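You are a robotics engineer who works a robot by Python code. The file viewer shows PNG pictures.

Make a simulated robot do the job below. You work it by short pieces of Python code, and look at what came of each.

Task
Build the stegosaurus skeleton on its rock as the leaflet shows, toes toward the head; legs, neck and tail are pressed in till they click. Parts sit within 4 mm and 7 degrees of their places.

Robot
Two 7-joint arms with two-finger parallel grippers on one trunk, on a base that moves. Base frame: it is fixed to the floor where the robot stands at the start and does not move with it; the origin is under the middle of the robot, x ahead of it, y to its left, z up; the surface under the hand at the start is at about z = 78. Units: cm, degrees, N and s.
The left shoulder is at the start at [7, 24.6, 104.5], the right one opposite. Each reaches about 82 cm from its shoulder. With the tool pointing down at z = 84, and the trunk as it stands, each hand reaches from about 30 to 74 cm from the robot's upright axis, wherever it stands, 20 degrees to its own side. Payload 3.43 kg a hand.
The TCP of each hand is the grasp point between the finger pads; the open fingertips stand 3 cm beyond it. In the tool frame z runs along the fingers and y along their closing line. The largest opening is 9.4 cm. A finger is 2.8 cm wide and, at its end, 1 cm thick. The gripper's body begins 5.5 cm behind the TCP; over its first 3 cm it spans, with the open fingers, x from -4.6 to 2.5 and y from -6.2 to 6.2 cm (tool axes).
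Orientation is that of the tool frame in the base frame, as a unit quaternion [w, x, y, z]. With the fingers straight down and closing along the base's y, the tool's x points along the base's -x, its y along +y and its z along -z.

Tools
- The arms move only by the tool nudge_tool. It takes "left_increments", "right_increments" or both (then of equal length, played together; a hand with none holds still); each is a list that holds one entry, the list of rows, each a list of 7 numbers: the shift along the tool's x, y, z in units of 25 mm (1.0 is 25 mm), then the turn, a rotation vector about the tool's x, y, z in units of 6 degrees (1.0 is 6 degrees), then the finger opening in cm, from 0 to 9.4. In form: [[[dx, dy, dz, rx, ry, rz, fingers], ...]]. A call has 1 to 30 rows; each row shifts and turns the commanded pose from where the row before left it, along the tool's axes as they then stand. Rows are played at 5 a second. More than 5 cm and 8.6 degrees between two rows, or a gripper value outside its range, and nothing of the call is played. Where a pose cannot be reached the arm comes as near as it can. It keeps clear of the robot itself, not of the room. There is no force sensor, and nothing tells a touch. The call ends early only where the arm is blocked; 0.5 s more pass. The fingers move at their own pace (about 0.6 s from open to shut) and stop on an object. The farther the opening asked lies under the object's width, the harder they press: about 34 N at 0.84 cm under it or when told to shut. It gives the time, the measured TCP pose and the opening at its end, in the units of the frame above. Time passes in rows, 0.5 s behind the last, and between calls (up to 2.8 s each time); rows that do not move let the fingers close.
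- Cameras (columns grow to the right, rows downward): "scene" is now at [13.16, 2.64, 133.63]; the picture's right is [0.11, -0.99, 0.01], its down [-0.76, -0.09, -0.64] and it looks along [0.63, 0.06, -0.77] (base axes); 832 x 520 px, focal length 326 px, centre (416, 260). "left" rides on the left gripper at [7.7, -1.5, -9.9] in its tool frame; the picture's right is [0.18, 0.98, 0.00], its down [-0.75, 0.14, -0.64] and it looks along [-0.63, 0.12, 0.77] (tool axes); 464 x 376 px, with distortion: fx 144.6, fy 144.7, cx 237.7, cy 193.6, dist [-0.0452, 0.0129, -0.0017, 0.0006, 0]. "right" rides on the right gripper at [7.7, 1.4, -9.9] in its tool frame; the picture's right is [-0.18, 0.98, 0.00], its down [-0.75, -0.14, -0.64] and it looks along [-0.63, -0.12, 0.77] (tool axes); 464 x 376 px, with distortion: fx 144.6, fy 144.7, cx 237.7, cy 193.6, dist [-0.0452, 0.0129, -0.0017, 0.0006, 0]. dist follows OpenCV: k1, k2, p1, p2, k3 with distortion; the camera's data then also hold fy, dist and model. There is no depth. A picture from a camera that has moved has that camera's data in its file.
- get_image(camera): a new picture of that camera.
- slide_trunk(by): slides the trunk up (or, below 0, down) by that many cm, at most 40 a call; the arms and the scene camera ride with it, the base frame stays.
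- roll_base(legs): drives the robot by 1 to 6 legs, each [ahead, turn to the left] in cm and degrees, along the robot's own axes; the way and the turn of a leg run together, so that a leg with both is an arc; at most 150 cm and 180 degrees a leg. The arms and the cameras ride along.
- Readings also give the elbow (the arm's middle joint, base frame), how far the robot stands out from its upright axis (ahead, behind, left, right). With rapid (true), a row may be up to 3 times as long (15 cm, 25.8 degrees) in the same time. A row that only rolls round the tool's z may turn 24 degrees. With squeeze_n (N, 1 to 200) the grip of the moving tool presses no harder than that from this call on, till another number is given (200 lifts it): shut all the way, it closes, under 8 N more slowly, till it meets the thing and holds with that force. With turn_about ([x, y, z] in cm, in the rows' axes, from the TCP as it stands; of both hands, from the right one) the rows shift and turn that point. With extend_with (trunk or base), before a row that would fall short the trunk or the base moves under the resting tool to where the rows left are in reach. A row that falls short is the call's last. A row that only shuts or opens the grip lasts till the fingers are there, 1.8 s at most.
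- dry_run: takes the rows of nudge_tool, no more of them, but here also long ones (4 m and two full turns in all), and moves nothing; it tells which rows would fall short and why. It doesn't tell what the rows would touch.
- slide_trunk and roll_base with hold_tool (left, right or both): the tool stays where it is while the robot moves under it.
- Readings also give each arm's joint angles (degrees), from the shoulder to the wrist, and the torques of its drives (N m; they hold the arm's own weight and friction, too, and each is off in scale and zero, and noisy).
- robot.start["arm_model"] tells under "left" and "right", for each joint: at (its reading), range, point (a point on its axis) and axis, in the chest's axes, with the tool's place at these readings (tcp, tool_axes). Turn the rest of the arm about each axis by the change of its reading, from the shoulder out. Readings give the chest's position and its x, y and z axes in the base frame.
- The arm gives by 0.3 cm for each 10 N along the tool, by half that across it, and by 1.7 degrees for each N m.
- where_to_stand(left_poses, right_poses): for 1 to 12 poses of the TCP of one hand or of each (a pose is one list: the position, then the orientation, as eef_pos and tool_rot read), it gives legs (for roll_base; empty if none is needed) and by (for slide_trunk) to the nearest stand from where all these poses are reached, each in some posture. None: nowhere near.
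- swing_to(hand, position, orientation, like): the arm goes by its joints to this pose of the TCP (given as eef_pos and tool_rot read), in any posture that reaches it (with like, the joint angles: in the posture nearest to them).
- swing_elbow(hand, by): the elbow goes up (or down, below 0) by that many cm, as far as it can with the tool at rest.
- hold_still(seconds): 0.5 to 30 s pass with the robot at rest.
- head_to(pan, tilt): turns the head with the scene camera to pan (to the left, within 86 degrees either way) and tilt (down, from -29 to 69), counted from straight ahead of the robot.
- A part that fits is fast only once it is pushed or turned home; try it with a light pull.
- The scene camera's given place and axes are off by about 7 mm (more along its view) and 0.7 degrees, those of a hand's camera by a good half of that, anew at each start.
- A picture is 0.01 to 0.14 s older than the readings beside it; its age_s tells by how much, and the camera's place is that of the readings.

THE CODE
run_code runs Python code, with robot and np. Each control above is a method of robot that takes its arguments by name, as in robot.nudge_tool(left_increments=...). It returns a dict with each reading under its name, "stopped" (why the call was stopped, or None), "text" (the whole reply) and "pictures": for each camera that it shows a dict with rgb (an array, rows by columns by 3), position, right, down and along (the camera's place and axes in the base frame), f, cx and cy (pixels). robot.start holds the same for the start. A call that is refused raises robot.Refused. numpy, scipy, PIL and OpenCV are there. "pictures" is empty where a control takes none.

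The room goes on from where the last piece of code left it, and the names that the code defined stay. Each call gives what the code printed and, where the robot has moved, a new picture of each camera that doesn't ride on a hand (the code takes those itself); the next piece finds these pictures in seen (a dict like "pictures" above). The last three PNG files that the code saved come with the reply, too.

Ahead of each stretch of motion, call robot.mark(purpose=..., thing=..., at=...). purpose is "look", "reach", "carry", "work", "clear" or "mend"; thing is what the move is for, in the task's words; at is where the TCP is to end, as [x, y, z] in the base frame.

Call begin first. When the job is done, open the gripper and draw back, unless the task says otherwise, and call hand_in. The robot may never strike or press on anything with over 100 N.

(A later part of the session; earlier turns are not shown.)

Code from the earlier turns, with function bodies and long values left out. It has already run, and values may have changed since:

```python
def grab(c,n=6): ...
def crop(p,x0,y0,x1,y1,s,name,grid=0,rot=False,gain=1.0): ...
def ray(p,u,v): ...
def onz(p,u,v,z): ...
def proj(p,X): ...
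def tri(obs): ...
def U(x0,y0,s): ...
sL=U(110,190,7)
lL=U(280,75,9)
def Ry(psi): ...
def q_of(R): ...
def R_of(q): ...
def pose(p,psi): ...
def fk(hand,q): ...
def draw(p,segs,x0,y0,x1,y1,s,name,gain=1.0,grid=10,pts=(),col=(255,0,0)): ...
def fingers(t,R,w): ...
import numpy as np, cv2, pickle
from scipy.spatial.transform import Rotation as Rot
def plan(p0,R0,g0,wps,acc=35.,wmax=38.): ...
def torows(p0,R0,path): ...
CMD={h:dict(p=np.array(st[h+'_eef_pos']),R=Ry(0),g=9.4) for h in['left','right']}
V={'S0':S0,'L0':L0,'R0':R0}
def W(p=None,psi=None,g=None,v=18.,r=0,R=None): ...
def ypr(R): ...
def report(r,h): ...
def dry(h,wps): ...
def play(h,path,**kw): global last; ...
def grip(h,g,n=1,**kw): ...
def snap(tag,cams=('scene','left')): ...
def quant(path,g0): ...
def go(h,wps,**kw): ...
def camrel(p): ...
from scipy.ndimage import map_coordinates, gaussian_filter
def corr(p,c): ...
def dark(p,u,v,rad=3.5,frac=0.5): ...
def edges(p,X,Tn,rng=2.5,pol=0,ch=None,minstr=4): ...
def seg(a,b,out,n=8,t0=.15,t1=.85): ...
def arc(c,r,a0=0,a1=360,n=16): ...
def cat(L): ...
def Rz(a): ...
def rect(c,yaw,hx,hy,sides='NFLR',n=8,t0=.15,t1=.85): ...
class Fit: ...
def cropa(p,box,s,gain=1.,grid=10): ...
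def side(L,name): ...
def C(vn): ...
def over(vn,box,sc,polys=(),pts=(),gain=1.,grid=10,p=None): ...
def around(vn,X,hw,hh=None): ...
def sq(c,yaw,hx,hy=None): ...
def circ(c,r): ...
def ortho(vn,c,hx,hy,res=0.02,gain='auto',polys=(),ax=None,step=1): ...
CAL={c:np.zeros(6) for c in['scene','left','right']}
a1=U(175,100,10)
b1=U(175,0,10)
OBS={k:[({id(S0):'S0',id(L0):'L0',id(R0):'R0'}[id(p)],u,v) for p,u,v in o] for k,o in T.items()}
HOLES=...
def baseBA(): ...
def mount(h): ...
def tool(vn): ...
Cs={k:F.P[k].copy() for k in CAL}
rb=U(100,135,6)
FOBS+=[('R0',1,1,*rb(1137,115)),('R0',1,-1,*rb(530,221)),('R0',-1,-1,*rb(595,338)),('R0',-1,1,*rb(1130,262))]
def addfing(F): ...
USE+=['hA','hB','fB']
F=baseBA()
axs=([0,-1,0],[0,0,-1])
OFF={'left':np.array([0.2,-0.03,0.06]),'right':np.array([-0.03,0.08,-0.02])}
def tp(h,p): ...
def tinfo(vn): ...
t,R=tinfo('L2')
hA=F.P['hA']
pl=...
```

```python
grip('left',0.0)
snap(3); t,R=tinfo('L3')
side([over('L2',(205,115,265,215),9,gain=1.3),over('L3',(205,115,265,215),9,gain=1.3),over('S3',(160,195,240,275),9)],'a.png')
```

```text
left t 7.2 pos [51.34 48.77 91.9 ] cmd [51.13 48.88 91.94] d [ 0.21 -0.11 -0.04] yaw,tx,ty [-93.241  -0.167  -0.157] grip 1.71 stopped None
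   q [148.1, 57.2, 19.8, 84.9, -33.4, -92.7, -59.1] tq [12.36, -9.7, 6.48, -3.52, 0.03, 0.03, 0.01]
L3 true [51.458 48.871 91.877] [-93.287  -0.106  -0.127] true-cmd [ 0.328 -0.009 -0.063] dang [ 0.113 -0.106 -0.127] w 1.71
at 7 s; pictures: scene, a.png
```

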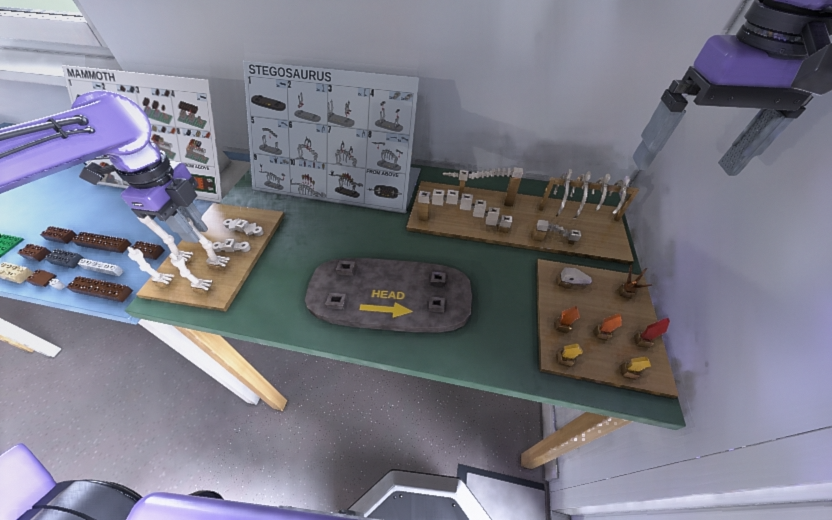

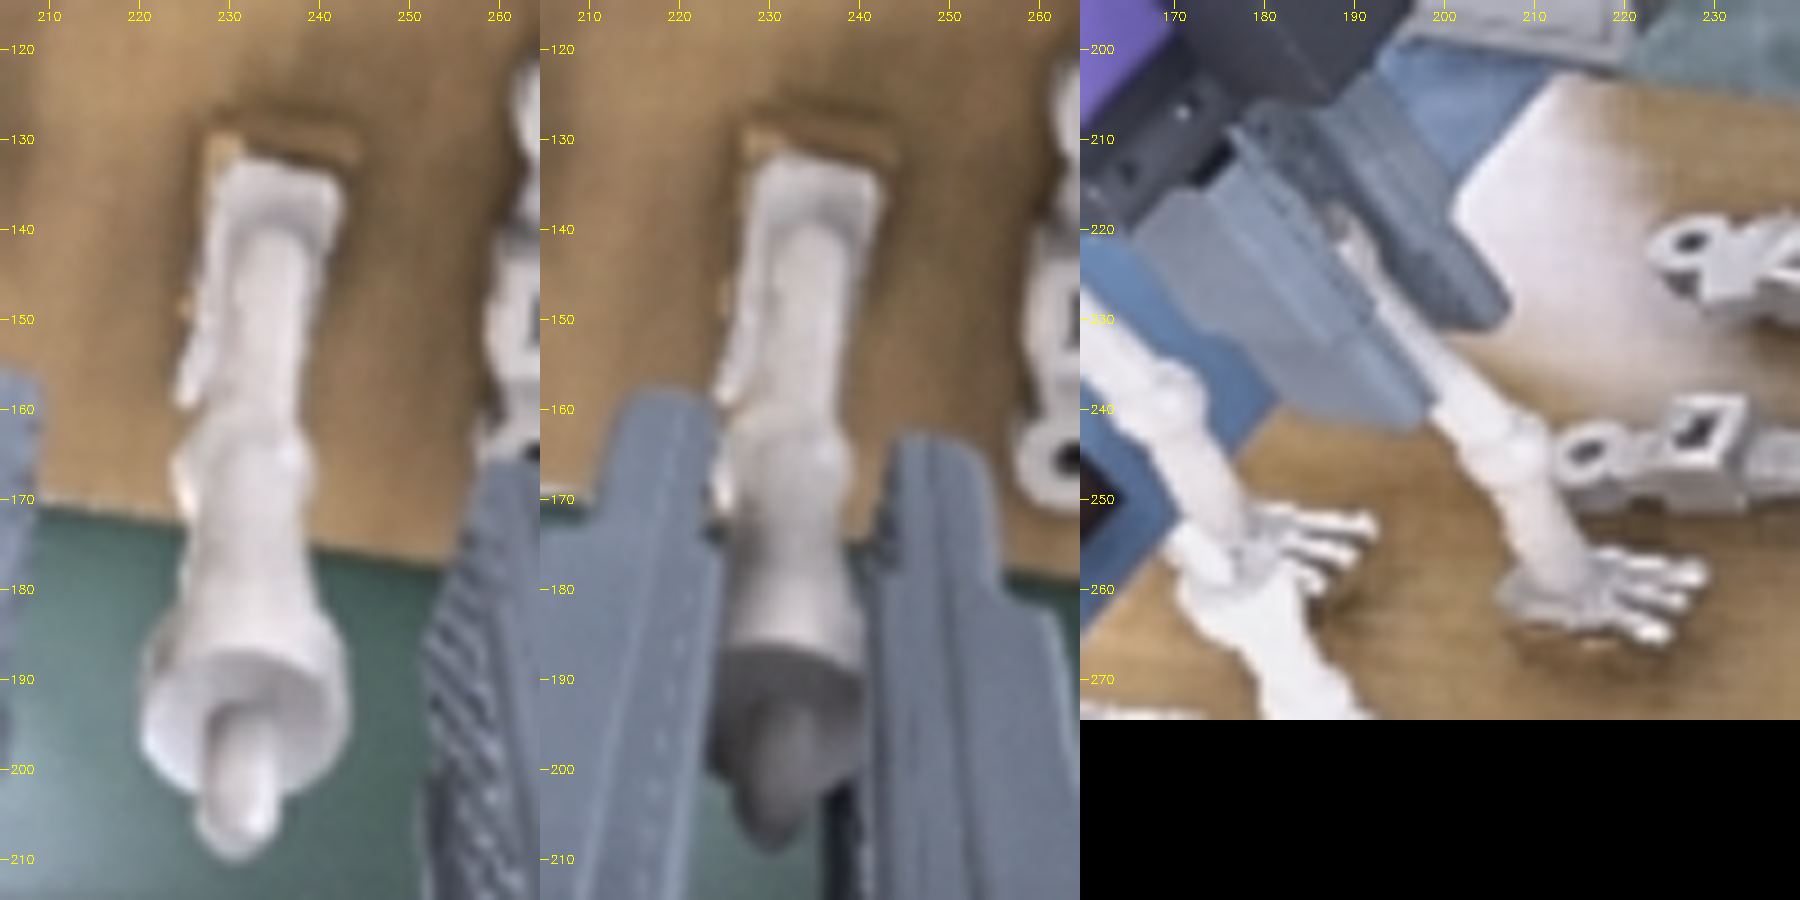

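```python
def flow(a,b,mask=None,n=150):
    ga=cv2.cvtColor(V[a]['rgb'],cv2.COLOR_RGB2GRAY); gb=cv2.cvtColor(V[b]['rgb'],cv2.COLOR_RGB2GRAY)
    p0=cv2.goodFeaturesToTrack(ga,n,0.02,8,mask=mask); p1,s,e=cv2.calcOpticalFlowPyrLK(ga,gb,p0,None,winSize=(13,13),maxLevel=1)
    return p0[s[:,0]==1,0],p1[s[:,0]==1,0]
m=np.zeros((376,464),np.uint8); m[:150,:]=255; m[:215,290:]=255; m[:215,:160]=255
p0,p1=flow('L2','L3',m,40)
for a,b in zip(p0,p1):
    X=onz(C('L2'),*a,80.); print(a,(b-a).round(2),'pred if z=80',(proj(C('L3'),X)[0]-a).round(2))
```

```text
[111. 154.] [-0.23 -0.36] pred if z=80 [-1.86  0.57]
[321. 130.] [-0.33 -0.13] pred if z=80 [-1.26  0.73]
[292. 174.] [-0.19 -0.27] pred if z=80 [-1.18  0.78]
[152. 145.] [-0.71 -0.47] pred if z=80 [-1.86  0.62]
[183.  79.] [-0.33 -0.74] pred if z=80 [-2.28  0.53]
[126. 128.] [-1.14  0.04] pred if z=80 [-2.05  0.58]
[265. 149.] [-0.22 -0.09] pred if z=80 [-1.46  0.72]
[271. 126.] [-0.54 -0.08] pred if z=80 [-1.57  0.68]
[136. 193.] [-0.14  0.26] pred if z=80 [-1.49  0.57]
[191.  81.] [-0.41 -0.95] pred if z=80 [-2.24  0.54]
[310. 155.] [-0.44 -0.08] pred if z=80 [-1.2   0.77]
[160.  11.] [-0.44 -0.17] pred if z=80 [-2.94  0.19]
[235.  93.] [-0.41 -0.09] pred if z=80 [-1.96  0.58]
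[193.  66.] [-0.73 -0.28] pred if z=80 [-2.34  0.49]
[249.  97.] [-0.48 -0.38] pred if z=80 [-1.86  0.59]
[180.  48.] [-0.72 -1.01] pred if z=80 [-2.53  0.41]
[303. 135.] [ 0.17 -0.16] pred if z=80 [-1.34  0.72]
[164.  59.] [-0.57 -0.75] pred if z=80 [-2.51  0.45]
[193. 144.] [-0.54 -0.09] pred if z=80 [-1.77  0.66]
[306. 164.] [-0.55 -0.14] pred if z=80 [-1.17  0.78]
[149. 128.] [-0.15  0.08] pred if z=80 [-2.    0.61]
[122. 143.] [-0.31 -0.33] pred if z=80 [-1.93  0.59]
[ 73. 182.] [-0.63 -0.16] pred if z=80 [-1.7   0.49]
[ 62. 190.] [-0.28 -0.37] pred if z=80 [-1.66  0.46]
[324. 143.] [-0.45 -0.37] pred if z=80 [-1.18  0.76]
[418. 199.] [-0.77 -0.39] pred if z=80 [-0.47  0.92]
[241. 135.] [-0.45 -0.53] pred if z=80 [-1.66  0.68]
[310. 130.] [-0.03  0.02] pred if z=80 [-1.33  0.72]
[172. 146.] [-0.04 -0.21] pred if z=80 [-1.81  0.64]
[192.  35.] [-0.92 -0.39] pred if z=80 [-2.57  0.35]
[159. 198.] [-0.43  0.63] pred if z=80 [-1.42  0.6 ]
[274. 134.] [-0.47 -0.41] pred if z=80 [-1.51  0.7 ]
[434. 170.] [-0.33 -0.15] pred if z=80 [-0.52  0.92]
[123. 158.] [-0.6  -0.06] pred if z=80 [-1.8   0.59]
[385. 197.] [-0.26 -0.04] pred if z=80 [-0.62  0.88]
[438.  40.] [ 0.7  -0.54] pred if z=80 [-1.17  0.68]
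[316. 149.] [-0.4  -0.41] pred if z=80 [-1.2   0.76]
[443. 172.] [ 0.21 -0.09] pred if z=80 [-0.47  0.94]
[183. 128.] [-0.67  0.07] pred if z=80 [-1.92  0.64]
[  2. 212.] [ 18.54 -29.11] pred if z=80 [-1.8   0.38]
at 7 s; pictures: none, as the robot has not moved
```

```python
OFF['left']=np.array([0.13,-0.07,0.01]); OFF['right']=np.array([-0.02,0.04,-0.01])
def fuse(vn,contact=False):
    p=V[vn]; h=p['cam']
    if h=='scene': return
    if 'raw' not in p: p['raw']={k:p[k] for k in('position','right','down','along','cam')}
    t1,R1=tool(p['raw']); t2=np.array(p['rd'][h+'_eef_pos']); R2=R_of(p['rd'][h+'_tool_rot']); ts=[t1,t2];Rs=[R1,R2]
    p['tm']=(t1+t2)/2
    if 'cmd' in p and not contact: ts.append(p['cmd'][h]['p']+OFF[h])
    t=np.mean(ts,0); R=Rot.from_matrix(Rs).mean().as_matrix(); m,Rm=mount(h)
    p['position']=t+R@m; p['right'],p['down'],p['along']=(R@Rm).T
for vn in V: fuse(vn)
def snap(tag,cams=('scene','left'),contact=False):
    for c in cams:
        p=dict(robot.get_image(camera=c)['pictures'][c]); p['cam']=c; p['rd']={a:b for a,b in last.items() if a not in('pictures','text')}
        p['cmd']={h:dict(p=CMD[h]['p'].copy(),R=CMD[h]['R'].copy(),g=CMD[h]['g']) for h in CMD}
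        vn=c[0].upper()+str(tag); V[vn]=p; fuse(vn,contact)
        if c!='scene':
            t,R=tool(vn); print(vn,'fused',t,ypr(R).round(2),'meas-cmd-off',p['tm']-CMD[c]['p']-OFF[c],'w',p['rd'][c+'_grip_width'])
robot.mark(purpose='carry',thing='first hind leg to the far hind socket of the rock',at=[52.48,21.17,95.6])
go('left',[W(tp('left',(51.3,48.82,96.6)),v=8,r=2.2),W(tp('left',(52.48,21.17,96.8)),-89,r=1.5),W(tp('left',(52.48,21.17,95.6)),v=6)])
snap(4)
side([over('L4',(195,100,275,215),9,gain=1.3),over('S4',(310,200,380,290),11,gain=1.4)],'a.png')
```

```text
left t 10.6 pos [52.4  20.99 95.44] cmd [52.35 21.24 95.59] d [ 0.05 -0.25 -0.15] yaw,tx,ty [-89.027  -0.245   0.241] grip 1.71 stopped None
   q [142.9, 27.2, 34.4, 94.6, -19.7, -83.1, -30.1] tq [15.79, -2.32, 4.98, -5.09, 0.08, -0.03, 0.0]
L4 fused [52.429 21.121 95.489] [-89.08  -0.18   0.23] meas-cmd-off [-0.076 -0.073 -0.166] w 1.71
at 11 s; pictures: scene, a.png
```

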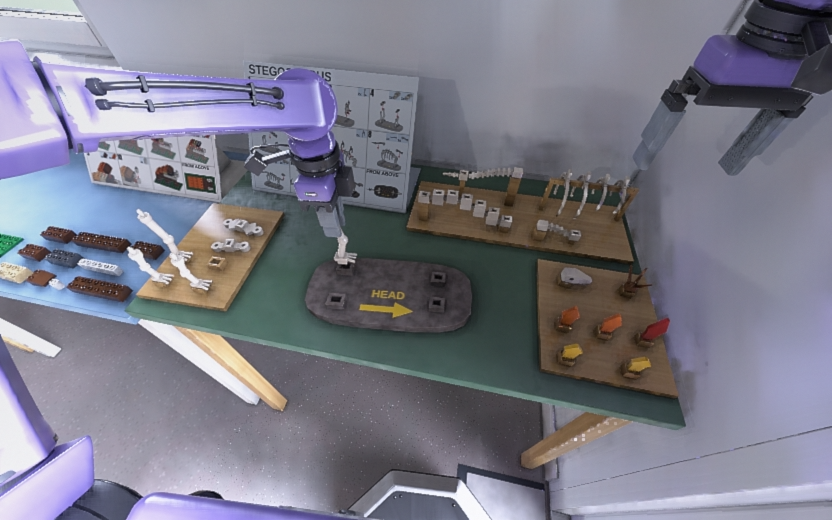

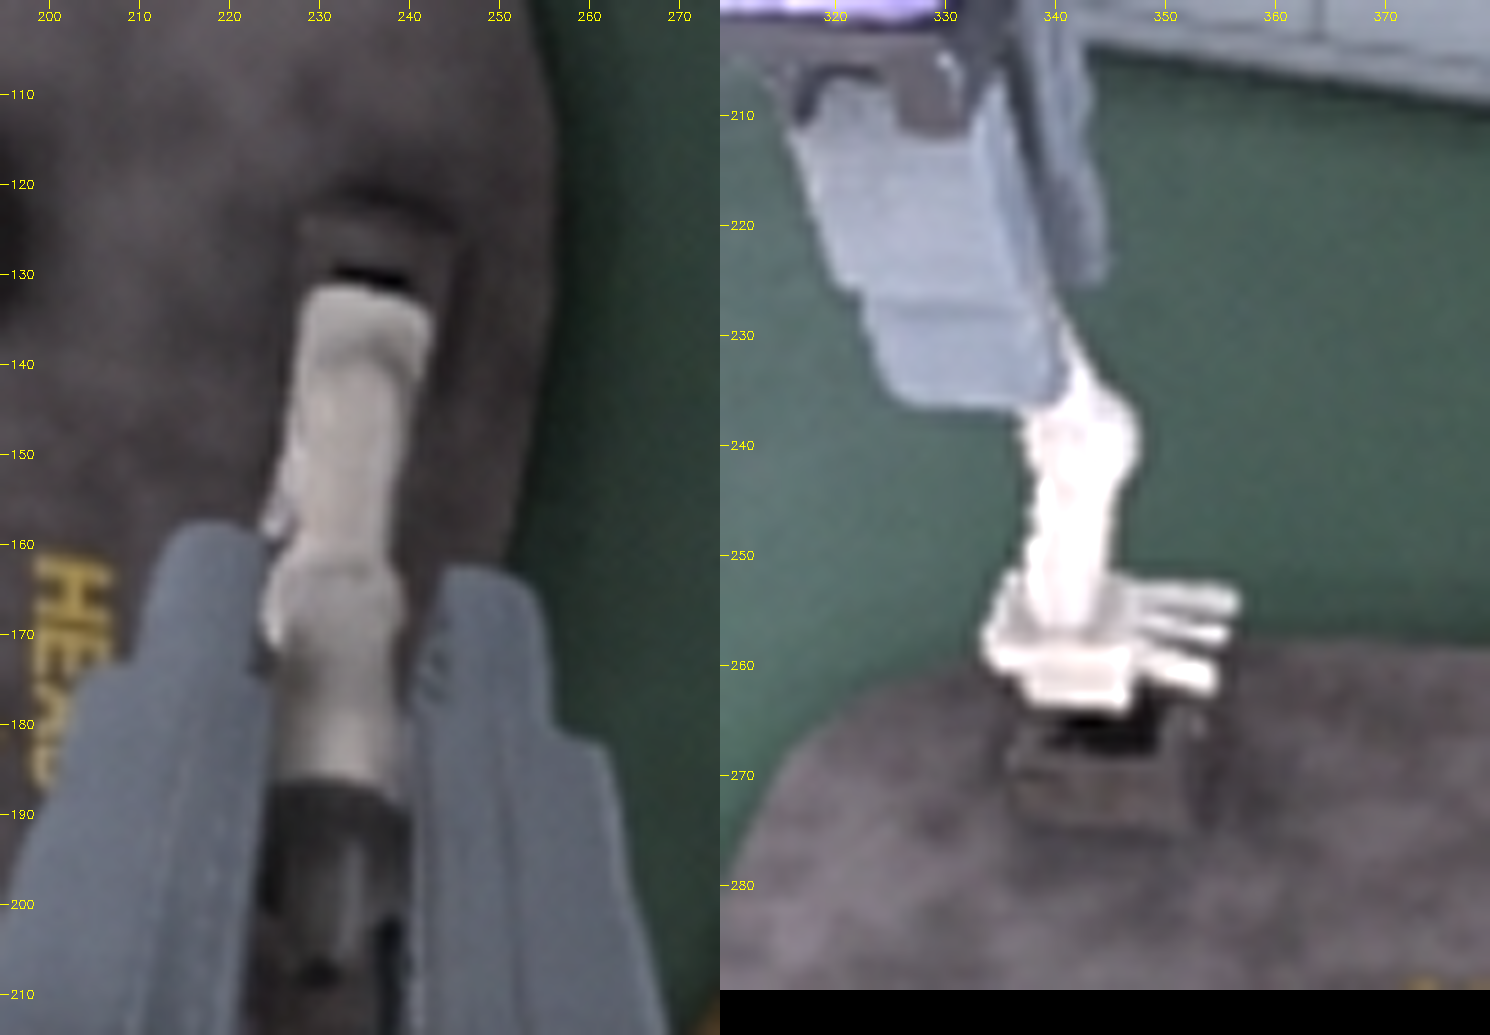

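```python
def addobs(vn,keys,rad,off=(0,0)):
    for k in keys:
        u,v=proj(C(vn),F.P[k])[0]+off; uv=dark(V[vn],u,v,rad); OBS[k]=[o for o in OBS[k] if o[0]!=vn]+[(vn,*uv)]; print(vn,k,np.array(uv).round(1),(np.array(uv)-[u,v]).round(2))
addobs('L2',['sh_l','sh_c','pelv_l','pelv_c','pelv_r'],4.5)
addobs('L4',['sHN'],8)
def baseBA():
    F=Fit(); F.par('scene',CAL['scene'],[.4,.4,.6,.45,.45,.45],np.zeros(6))
    for h in('left','right'): F.par(h,CAL[h],[.35,.35,.35,.35,.35,.3],np.zeros(6))
    vs=set()
    for k in USE:
        F.par(k,tri([(C(vn),u,v) for vn,u,v in OBS[k]])[0])
        for vn,u,v in OBS[k]: F.pt(vn,k,u,v,.25 if k in HOLES else .5); vs.add(vn)
    for vn in vs:
        if vn!='S0': F.par('v'+vn,np.zeros(6),[.05]*3+[.08]*3)
    tr=[k for k in USE if 'tray' in k]
    F.ext.append(lambda P:(np.array([P[k][2] for k in tr])-np.mean([P[k][2] for k in tr]))/.05)
    F.ext.append(lambda P:np.array([P['sHF'][2]-P['sHN'][2],P['sFF'][2]-P['sFN'][2],P['sHF'][2]-P['sFF'][2],P['sh_l'][2]-P['sh_r'][2],P['pelv_l'][2]-P['pelv_r'][2]])/.03)
    return F
def addfing(F):
    F.par('fing',[1.25,0.1,3.0],[.2,.2,.05])
    for vn,sx,sy,u,v in FOBS:
        t,R=tool(vn); w=V[vn]['rd'][V[vn]['cam']+'_grip_width']; V['f'+vn]=V[vn]
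        F.pt('f'+vn,lambda P,t=t,R=R,w=w,sx=sx,sy=sy:t+R@np.array([sx*P['fing'][0],sy*(w/2+P['fing'][1]),P['fing'][2]]),u,v,.4 if sx>0 else 1.)
F=baseBA(); addfing(F); F.solve(); F.show(['scene','left','right','fing','sHF','sHN','sFF','sFN','hA','hB','fB','ltray_fr','sh_c','pelv_c','vL0','vL1','vL2','vL4'])
CAL.update({k:F.P[k].copy() for k in CAL})
VC={k[1:]:F.P[k].copy() for k in F.P if k[0]=='v'}
def C(vn): return corr(V[vn],CAL[V[vn]['cam']]+VC.get(vn,0))
z=F.P['sHN'][2]
side([ortho('L4',(48.5,21,z),6.5,3,.0125),ortho('S0',(48.5,21,z),6.5,3,.0125),ortho('L0',(48.5,21,z),6.5,3,.0125)],'a.png')
```

```text
L2 sh_l [270.2 127.2] [-0.22 -0.04]
L2 sh_c [267.5 150. ] [-0.36 -0.21]
L2 pelv_l [322.2 128.4] [-0.36 -0.09]
L2 pelv_c [306.9 155.4] [-0.02 -0.15]
L2 pelv_r [290.8 174.2] [-0.41 -0.14]
L4 sHN [183.7 126.4] [0.06 0.62]
scene [ 0.326 -0.277 -0.546 -0.519 -0.35   0.448] +- [0.14 0.18 0.15 0.15 0.11 0.09]
left [ 0.586 -0.167  0.456 -0.036  0.085 -0.33 ] +- [0.04 0.06 0.14 0.15 0.11 0.11]
right [-0.118 -0.436  0.65  -0.164 -0.12   0.29 ] +- [0.06 0.07 0.14 0.2  0.17 0.13]
fing [1.334 0.047 2.98 ] +- [0.03 0.04 0.05]
sHF [52.444 21.118 81.583] +- [0.07 0.07 0.14]
sHN [44.463 20.976 81.583] +- [0.06 0.06 0.13]
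sFF [51.799  2.046 81.586] +- [0.09 0.08 0.14]
sFN [45.793  1.884 81.587] +- [0.09 0.08 0.14]
hA [51.274 48.824 93.75 ] +- [0.06 0.09 0.13]
hB [51.823 57.44  93.736] +- [0.06 0.09 0.15]
fB [45.754 57.632 90.09 ] +- [0.07 0.09 0.15]
ltray_fr [41.474 42.687 79.112] +- [0.09 0.11 0.14]
sh_c [56.292 48.354 81.056] +- [0.05 0.07 0.14]
pelv_c [62.418 48.369 81.075] +- [0.06 0.07 0.14]
vL0 [-0.015  0.003  0.022 -0.016 -0.039  0.039] +- [0.05 0.05 0.04 0.07 0.07 0.07]
vL1 [ 0.016 -0.005  0.003 -0.     0.05  -0.044] +- [0.04 0.04 0.04 0.07 0.07 0.07]
vL2 [-0.022  0.001  0.015 -0.005 -0.025 -0.012] +- [0.04 0.04 0.05 0.08 0.07 0.08]
vL4 [-0.013 -0.02  -0.014  0.026 -0.018  0.001] +- [0.05 0.05 0.05 0.08 0.08 0.08]
cost 32.1
at 11 s; pictures: a.png
```

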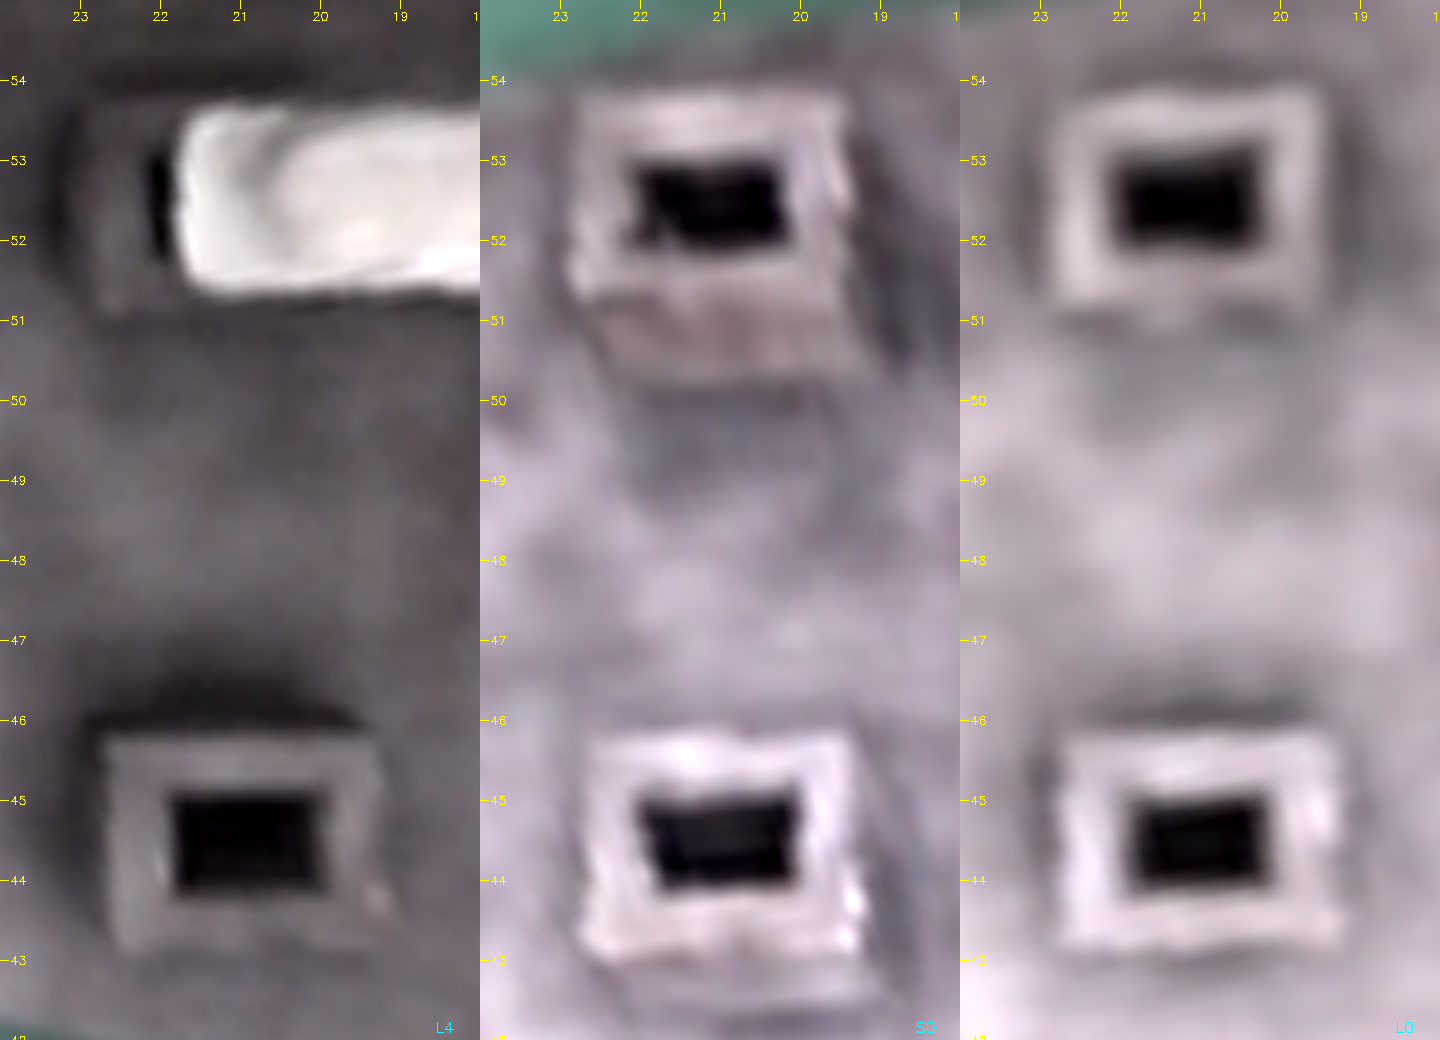

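```python
G=dict(c=(0,255,0))
def gl(p): return dict(p=p,c=(0,255,0))
t3,R3=tool('L3'); t4,R4=tool('L4'); print(t3,t4)
s=F.P['sHF']
mv=lambda X:(np.array(X)-t3)@R3@R4.T+t4
pegb=mv([F.P['hA'][0],F.P['hA'][1],79.15]); print('peg bottom pred',pegb,'socket',s)
pl=[gl(sq(s,1,.65,.95)),sq(pegb,1,.5,.8),sq(pegb+[0,0,1.2],1,.5,.8)]
side([over('S4',(325,245,365,280),18,pl,gain=1.2),over('L4',(218,115,253,150),18,pl,gain=1.5),ortho('S4',(51.27,48.8,80.3),3,3,.01,polys=[sq([51.274,48.824,80.3],-3.4,.65,.95)])],'a.png')
```

```text
[51.353 48.817 91.909] [52.429 21.121 95.489]
peg bottom pred [52.265 21.111 82.731] socket [52.444 21.118 81.583]
at 11 s; pictures: a.png
```

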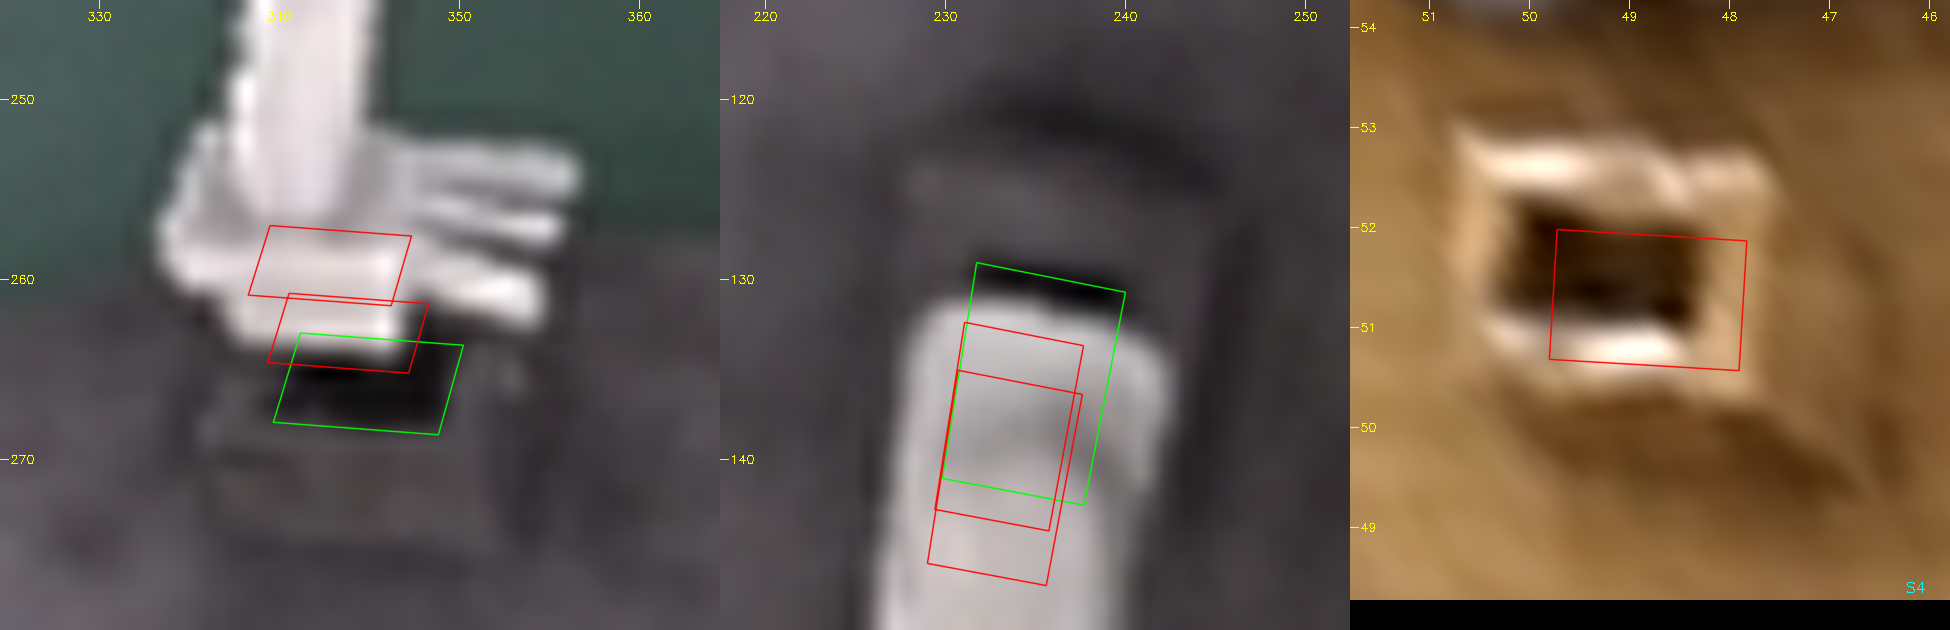

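```python
def onx(p,u,v,x): o,d=ray(p,u,v); return o+d*(x-o[0])/d[0]
def ony(p,u,v,y): o,d=ray(p,u,v); return o+d*(y-o[1])/d[1]
for x in(51.85,51.93,52.0): print(x,onx(C('S4'),338.0,263.5,x),onx(C('S4'),346.7,264.0,x))
# foot centre line in the hand picture
for z in (84.5,): 
    for uv in[(227.6,136.0),(242.7,137.0),(227.1,140),(241.8,141)]: print(uv,onz(C('L4'),*uv,z))
print('heel',onz(C('L4'),235.5,131.3,84.1),onz(C('L3'),235.8,131.8,84.1-3.58))
# same lines from a profile
def prof(vn,a,b,n=200,wid=.3):
    p=C(vn); a=np.array(a,float);b=np.array(b,float); d=(b-a)/np.linalg.norm(b-a); nn=np.cross(d,[0,0,1]); g=p['rgb'].astype(float).mean(2); out=0
    for w in np.linspace(-wid,wid,5):
        uv=proj(p,np.linspace(a,b,n)+nn*w); out=out+map_coordinates(g,[uv[:,1],uv[:,0]],order=3)/5
    return np.linspace(a,b,n),out
X,g=prof('L4',(50.8,21.5,84.5),(54,21.5,84.5)); h=(g.max()+g.min())/2; i=np.where(g>h)[0]; print('foot x',X[i[0],0],X[i[-1],0],(X[i[0],0]+X[i[-1],0])/2)
X,g=prof('L4',(51.2,22.0,81.58),(53.7,22.0,81.58),wid=.05); h=(np.median(g[:30])+g.min())/2; i=np.where(g<h)[0]; print('hole x',X[i[0],0],X[i[-1],0],(X[i[0],0]+X[i[-1],0])/2)
```

```text
51.85 [51.85  22.17  82.931] [51.85  20.37  83.022]
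51.93 [51.93  22.211 82.825] [51.93  20.407 82.917]
52.0 [52.    22.246 82.732] [52.    20.44  82.824]
(227.6, 136.0) [51.345 21.872 84.5  ]
(242.7, 137.0) [53.429 22.171 84.5  ]
(227.1, 140) [51.367 21.307 84.5  ]
(241.8, 141) [53.431 21.596 84.5  ]
heel [52.312 22.599 84.1  ] [51.493 50.21  80.52 ]
foot x 51.37889447236181 53.30854271356784 52.34371859296482
hole x 51.81557788944724 53.12211055276382 52.46884422110553
at 11 s; pictures: none, as the robot has not moved
```

```python
def rel(h,d): return CMD[h]['p']+np.array(d,float)
p0=rel('left',(0.09,-0.12,0))
robot.mark(purpose='work',thing='press the first hind leg into the rock',at=[52.5,21.0,92.7])
go('left',[W(p0+[0,0,-.8],v=3,r=.3),W(p0+[0,0,-2.0],v=2)])
snap(5,contact=True)
side([over('S5',(325,245,365,280),18,[gl(sq(s,1,.65,.95))],gain=1.2),over('L5',(218,115,253,150),18,[gl(sq(s,1,.65,.95))],gain=1.5)],'a.png')
```

```text
left t 11.9 pos [52.45 20.94 93.37] cmd [52.44 21.12 93.59] d [ 0.01 -0.18 -0.22] yaw,tx,ty [-89.027  -0.326   0.159] grip 1.71 stopped None
   q [141.2, 27.0, 33.8, 95.5, -21.9, -79.7, -30.5] tq [14.5, -1.64, 4.93, -5.22, 0.05, -0.33, -0.05]
L5 fused [52.514 21.01  93.402] [-88.97  -0.31   0.16] meas-cmd-off [-0.056 -0.04  -0.198] w 1.71
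at 12 s; pictures: scene, a.png
```

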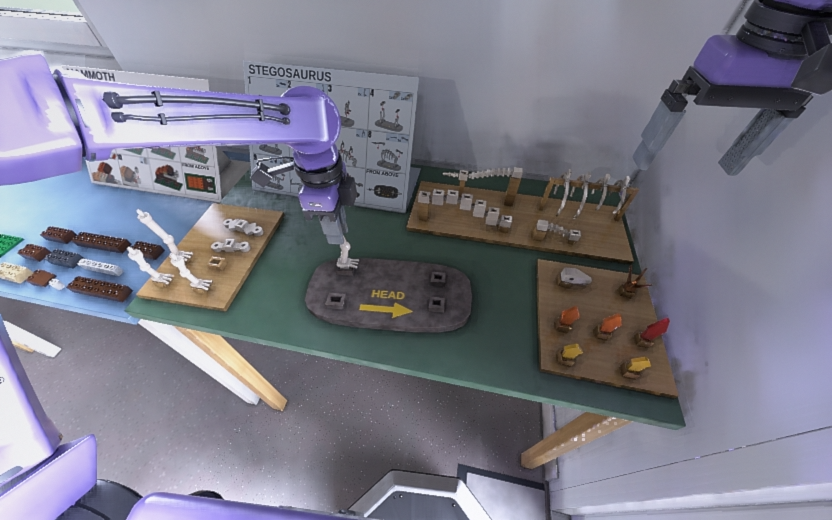

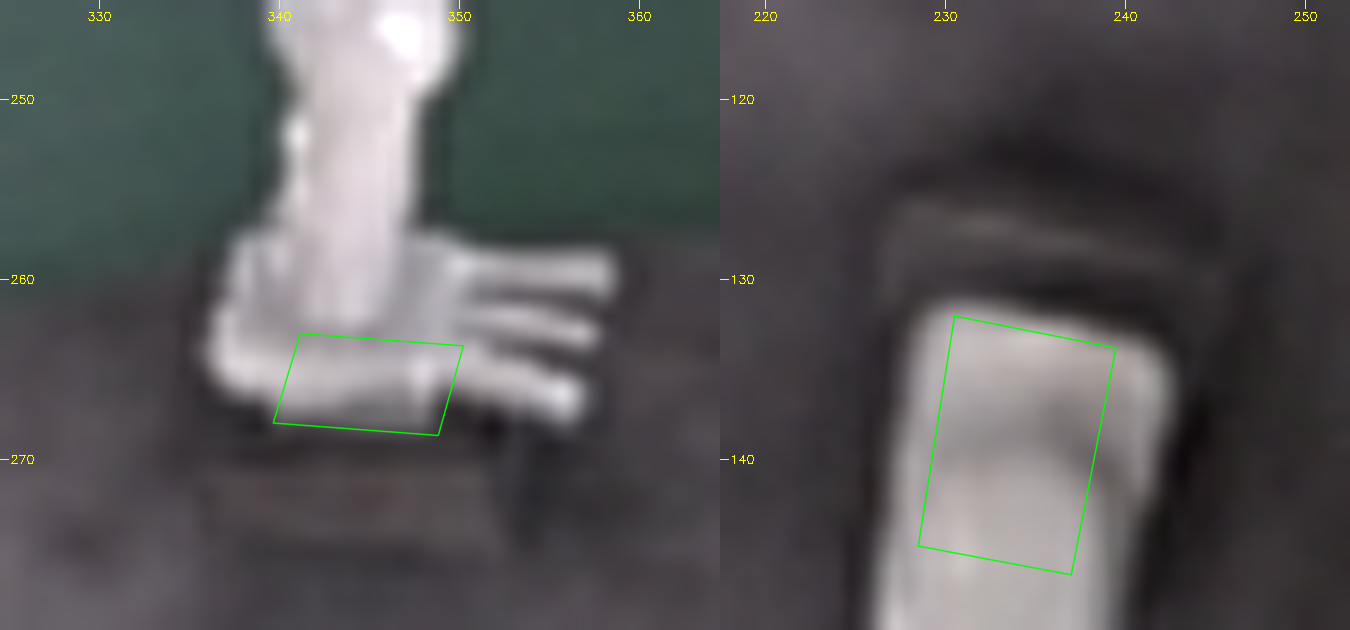

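```python
go('left',[W(rel('left',(0,0,-1.3)),v=1.5)])
snap(6,contact=True)
side([over('S6',(325,245,365,280),18,[gl(sq(s,1,.65,.95))],gain=1.2),over('L5',(210,115,260,215),7,gain=1.5),over('L6',(210,115,260,215),7,gain=1.5)],'a.png')
```

```text
left t 13.4 pos [52.52 20.92 92.74] cmd [52.44 21.12 92.29] d [ 0.08 -0.2   0.45] yaw,tx,ty [-88.865  -0.162  -0.002] grip 1.71 stopped None
   q [140.4, 26.7, 33.5, 95.6, -22.8, -78.6, -30.7] tq [8.3, -3.09, 2.56, -2.01, 0.29, 0.19, -0.03]
L6 fused [52.525 20.978 92.795] [-88.91  -0.08   0.03] meas-cmd-off [-0.045 -0.072  0.495] w 1.71
at 13 s; pictures: scene, a.png
```

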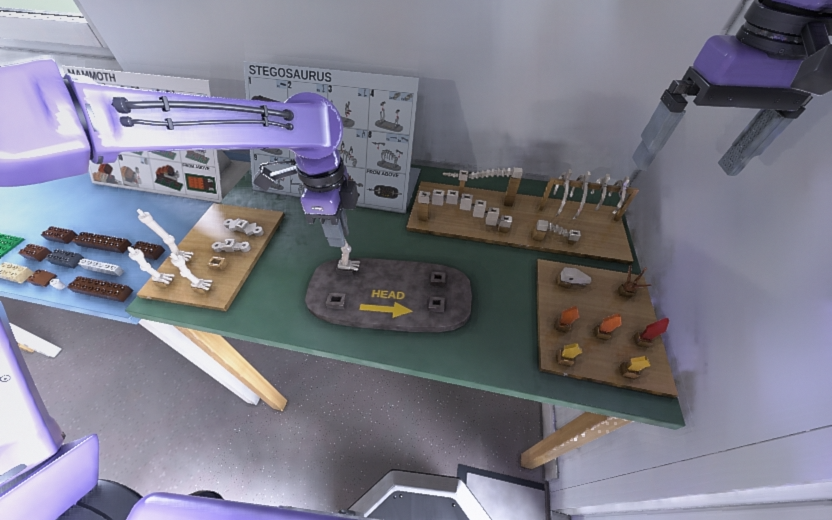

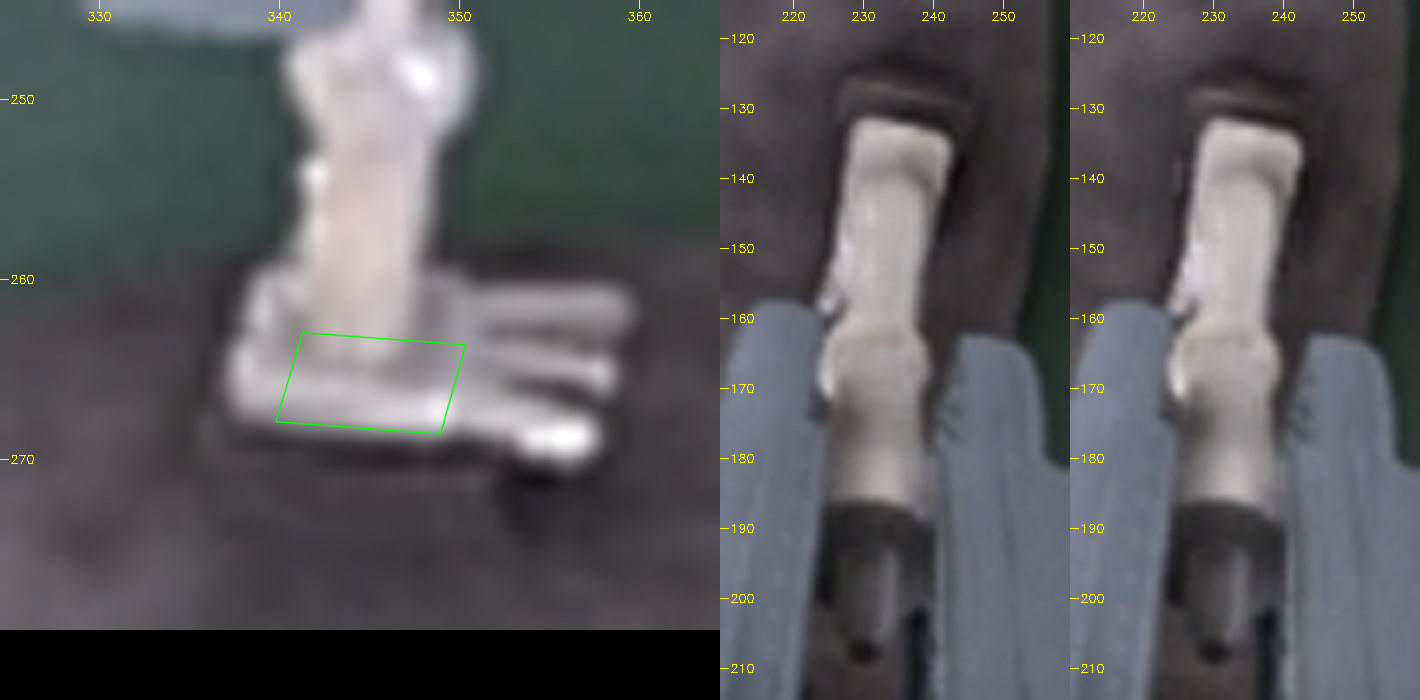

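```python
go('left',[W(rel('left',(0,0,1.0)),v=2)])
snap(7,contact=True)
side([over('S6',(325,245,365,280),14,[gl(sq(s,1,.65,.95))],gain=1.2),over('S7',(325,245,365,280),14,[gl(sq(s,1,.65,.95))],gain=1.2)],'a.png')
def shift(a,b,box):
    x0,y0,x1,y1=box; f=lambda vn:cv2.GaussianBlur(cv2.cvtColor(V[vn]['rgb'],cv2.COLOR_RGB2GRAY).astype(np.float32),(0,0),.7)
    A,B=f(a),f(b); Wm=np.array([[1,0,x0],[0,1,y0]],np.float32)
    cc,Wm=cv2.findTransformECC(A[y0:y1,x0:x1].copy(),B,Wm,cv2.MOTION_TRANSLATION,(3,100,1e-6),None,1); return np.array([Wm[0,2]-x0,Wm[1,2]-y0]).round(2),round(cc,3)
for a,b in[('5','6'),('6','7')]:
    print(a,b,'foot in scene',shift('S'+a,'S'+b,(335,256,362,271)),'rock in scene',shift('S'+a,'S'+b,(356,286,416,320)),'hand',shift('S'+a,'S'+b,(300,170,345,215)),'near socket in hand cam',shift('L'+a,'L'+b,(160,112,200,150)),'leg in hand cam',shift('L'+a,'L'+b,(226,131,243,160)))
```

```text
left t 14.2 pos [52.55 20.94 92.75] cmd [52.44 21.12 93.29] d [ 0.11 -0.18 -0.54] yaw,tx,ty [-88.865  -0.244   0.079] grip 1.71 stopped None
   q [140.9, 26.7, 33.4, 95.9, -22.5, -78.6, -30.7] tq [18.97, -1.16, 6.14, -7.61, -0.01, -0.48, 0.0]
L7 fused [52.539 20.992 92.807] [-88.92  -0.19   0.1 ] meas-cmd-off [-0.031 -0.058 -0.493] w 1.71
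5 6 foot in scene (array([0.82, 2.07], dtype=float32), 0.952) rock in scene (array([ 0.1, -0.2], dtype=float32), 0.998) hand (array([2.01, 3.83], dtype=float32), 0.975) near socket in hand cam (array([-1.76,  1.11], dtype=float32), 0.991) leg in hand cam (array([-0.04,  0.22], dtype=float32), 0.997)
6 7 foot in scene (array([-0.17,  0.01], dtype=float32), 0.987) rock in scene (array([-0.1 ,  0.19], dtype=float32), 0.997) hand (array([-0.58, -0.4 ], dtype=float32), 0.985) near socket in hand cam (array([0.1 , 0.02], dtype=float32), 0.995) leg in hand cam (array([-0.01,  0.  ], dtype=float32), 0.999)
at 14 s; pictures: scene, a.png
```

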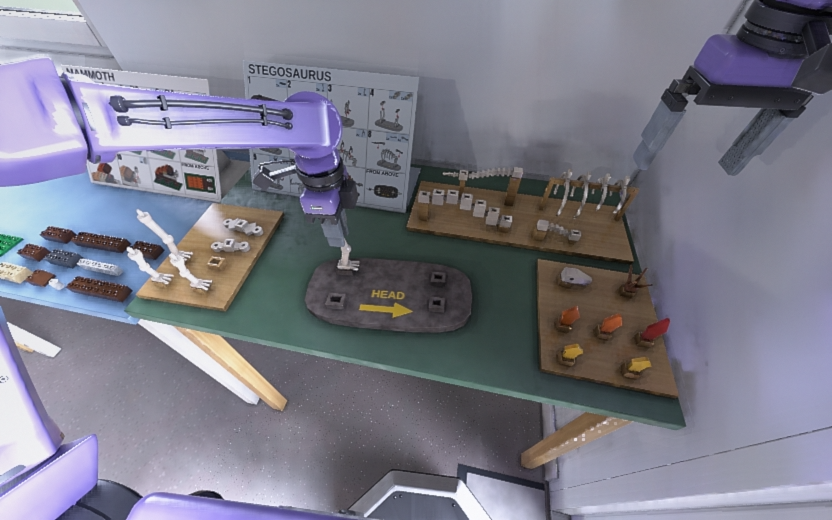

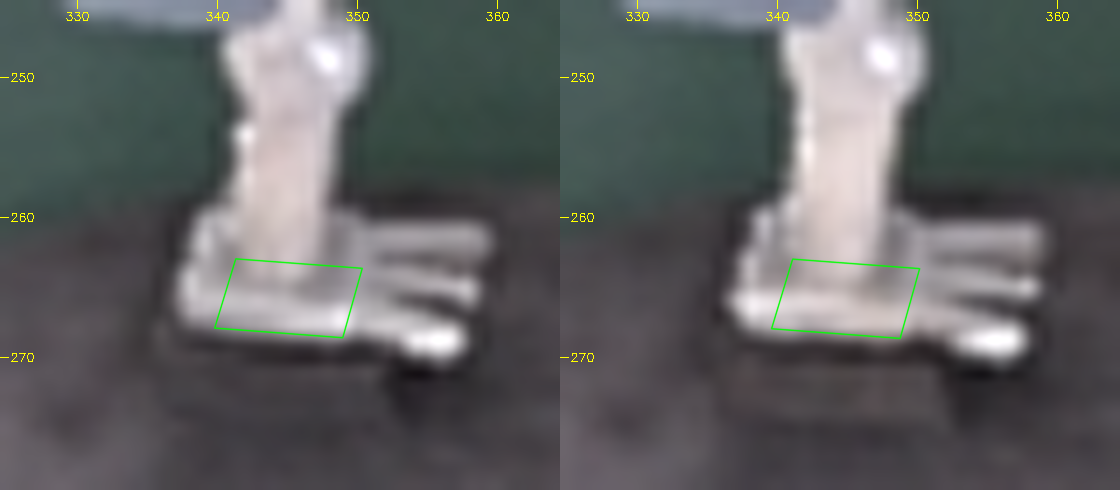

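```python
robot.mark(purpose='clear',thing='first hind leg',at=[52.5,21.0,92.9])
c=CMD['left']; play('left',[(rel('left',(0,0,-.3)),c['R'],4.6)]*2)
robot.mark(purpose='reach',thing='second hind leg',at=[51.84,57.46,91.95])
go('left',[W(rel('left',(0,0,6)),v=12,r=3.5),W(tp('left',(51.84,57.46,99)),-93.4,r=4),W(tp('left',(51.84,57.46,91.95)),v=9)])
snap(8); t,R=tool('L8')
hB=F.P['hB']
def tcross(t,R,w=2.3): return [[t+R@np.array([x,0,0]) for x in(-1.4,1.4)],[t+R@np.array([0,y,0]) for y in(-w,w)]]
pl=[circ([hB[0],hB[1],z],.92) for z in(92.55,91.35)]+tcross(t,R)
side([over('L8',(195,105,275,225),7,pl),over('L2',(195,105,275,225),7),over('S8',(315,205,375,285),10)],'a.png')
```

```text
left t 14.8 pos [52.57 21.03 92.94] cmd [52.44 21.12 92.99] d [ 0.13 -0.09 -0.05] yaw,tx,ty [-89.028  -0.324  -0.003] grip 4.62 stopped None
   q [140.7, 26.8, 33.4, 95.6, -22.4, -78.8, -30.9] tq [14.82, -1.53, 5.24, -5.2, 0.05, -0.04, 0.01]
left t 18.9 pos [51.9  57.3  91.78] cmd [51.71 57.53 91.94] d [ 0.19 -0.23 -0.16] yaw,tx,ty [-93.565   0.089   0.24 ] grip 4.62 stopped None
   q [140.7, 58.6, 22.3, 67.8, -30.8, -97.2, -72.1] tq [12.57, -10.73, 6.26, -3.72, -0.11, 0.02, -0.02]
L8 fused [51.859 57.459 91.885] [-93.58   0.08   0.22] meas-cmd-off [ 0.028 -0.001 -0.097] w 4.62
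at 19 s; pictures: scene, a.png
```

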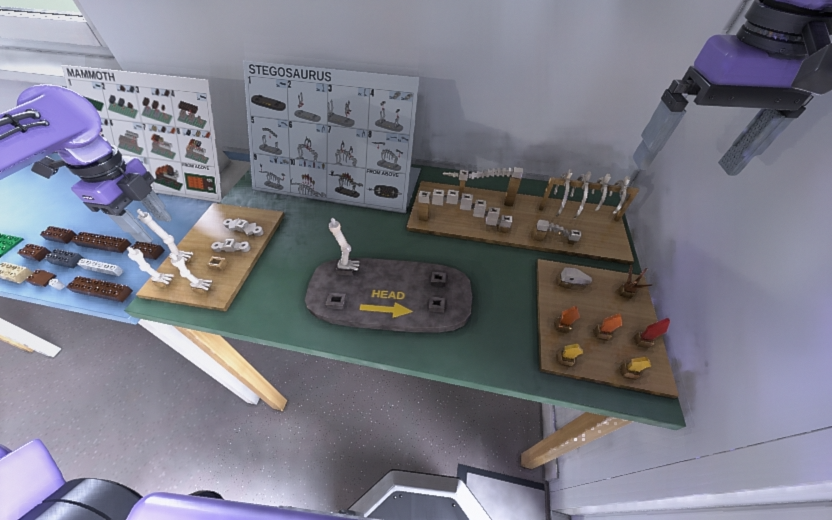

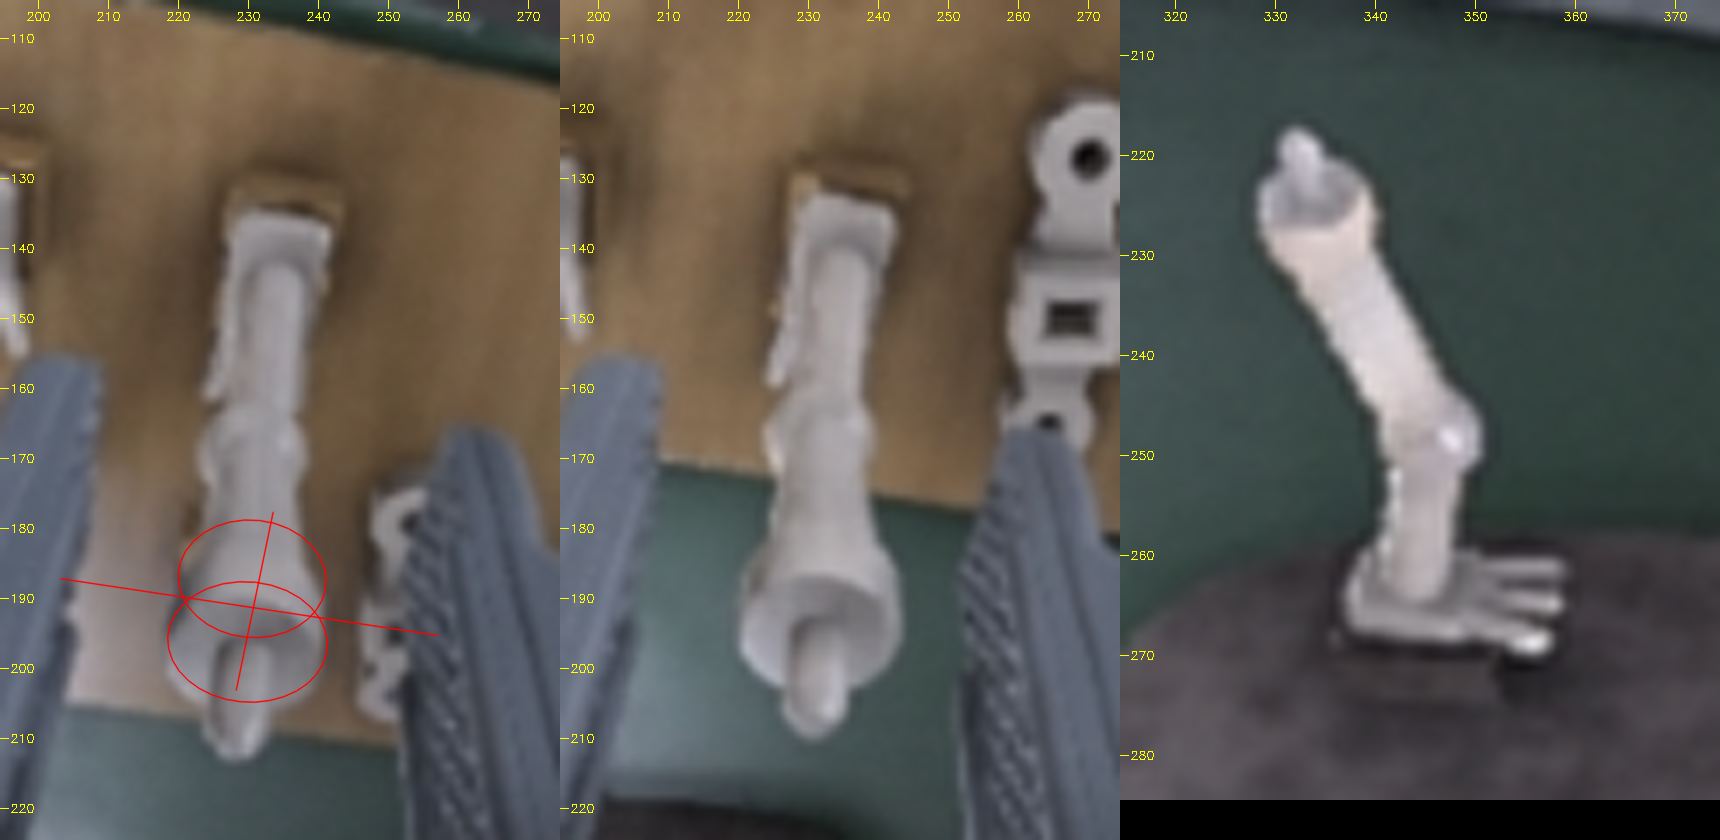

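```python
grip('left',0.0); snap(9)
def shift(a,b,box,init=(0,0)):
    x0,y0,x1,y1=box; f=lambda vn:cv2.GaussianBlur(cv2.cvtColor(V[vn]['rgb'],cv2.COLOR_RGB2GRAY).astype(np.float32),(0,0),.7)
    A,B=f(a),f(b); Wm=np.array([[1,0,x0+init[0]],[0,1,y0+init[1]]],np.float32)
    cc,Wm=cv2.findTransformECC(A[y0:y1,x0:x1].copy(),B,Wm,cv2.MOTION_TRANSLATION,(3,100,1e-6),None,1); return np.array([Wm[0,2]-x0,Wm[1,2]-y0]).round(2),round(cc,3)
print('heel',shift('L3','L9',(224,128,246,146),(-1,3)),'disc',shift('L3','L9',(226,180,238,194),(-1,3)))
side([over('L3',(210,115,260,215),8,gain=1.3),over('L9',(210,115,260,215),8,gain=1.3)],'a.png')
```

```text
left t 20.2 pos [51.78 57.4  91.9 ] cmd [51.71 57.53 91.94] d [ 0.07 -0.13 -0.04] yaw,tx,ty [-93.565   0.083   0.078] grip 1.71 stopped None
   q [141.0, 58.7, 22.2, 68.1, -30.9, -97.1, -71.8] tq [13.61, -10.93, 6.32, -3.59, 0.0, -0.01, 0.04]
L9 fused [51.841 57.474 91.92 ] [-93.59   0.07   0.09] meas-cmd-off [ 0.001  0.021 -0.044] w 1.71
heel (array([-0.65,  2.57], dtype=float32), 0.976) disc (array([-0.83,  4.63], dtype=float32), 0.977)
at 20 s; pictures: scene, a.png
```

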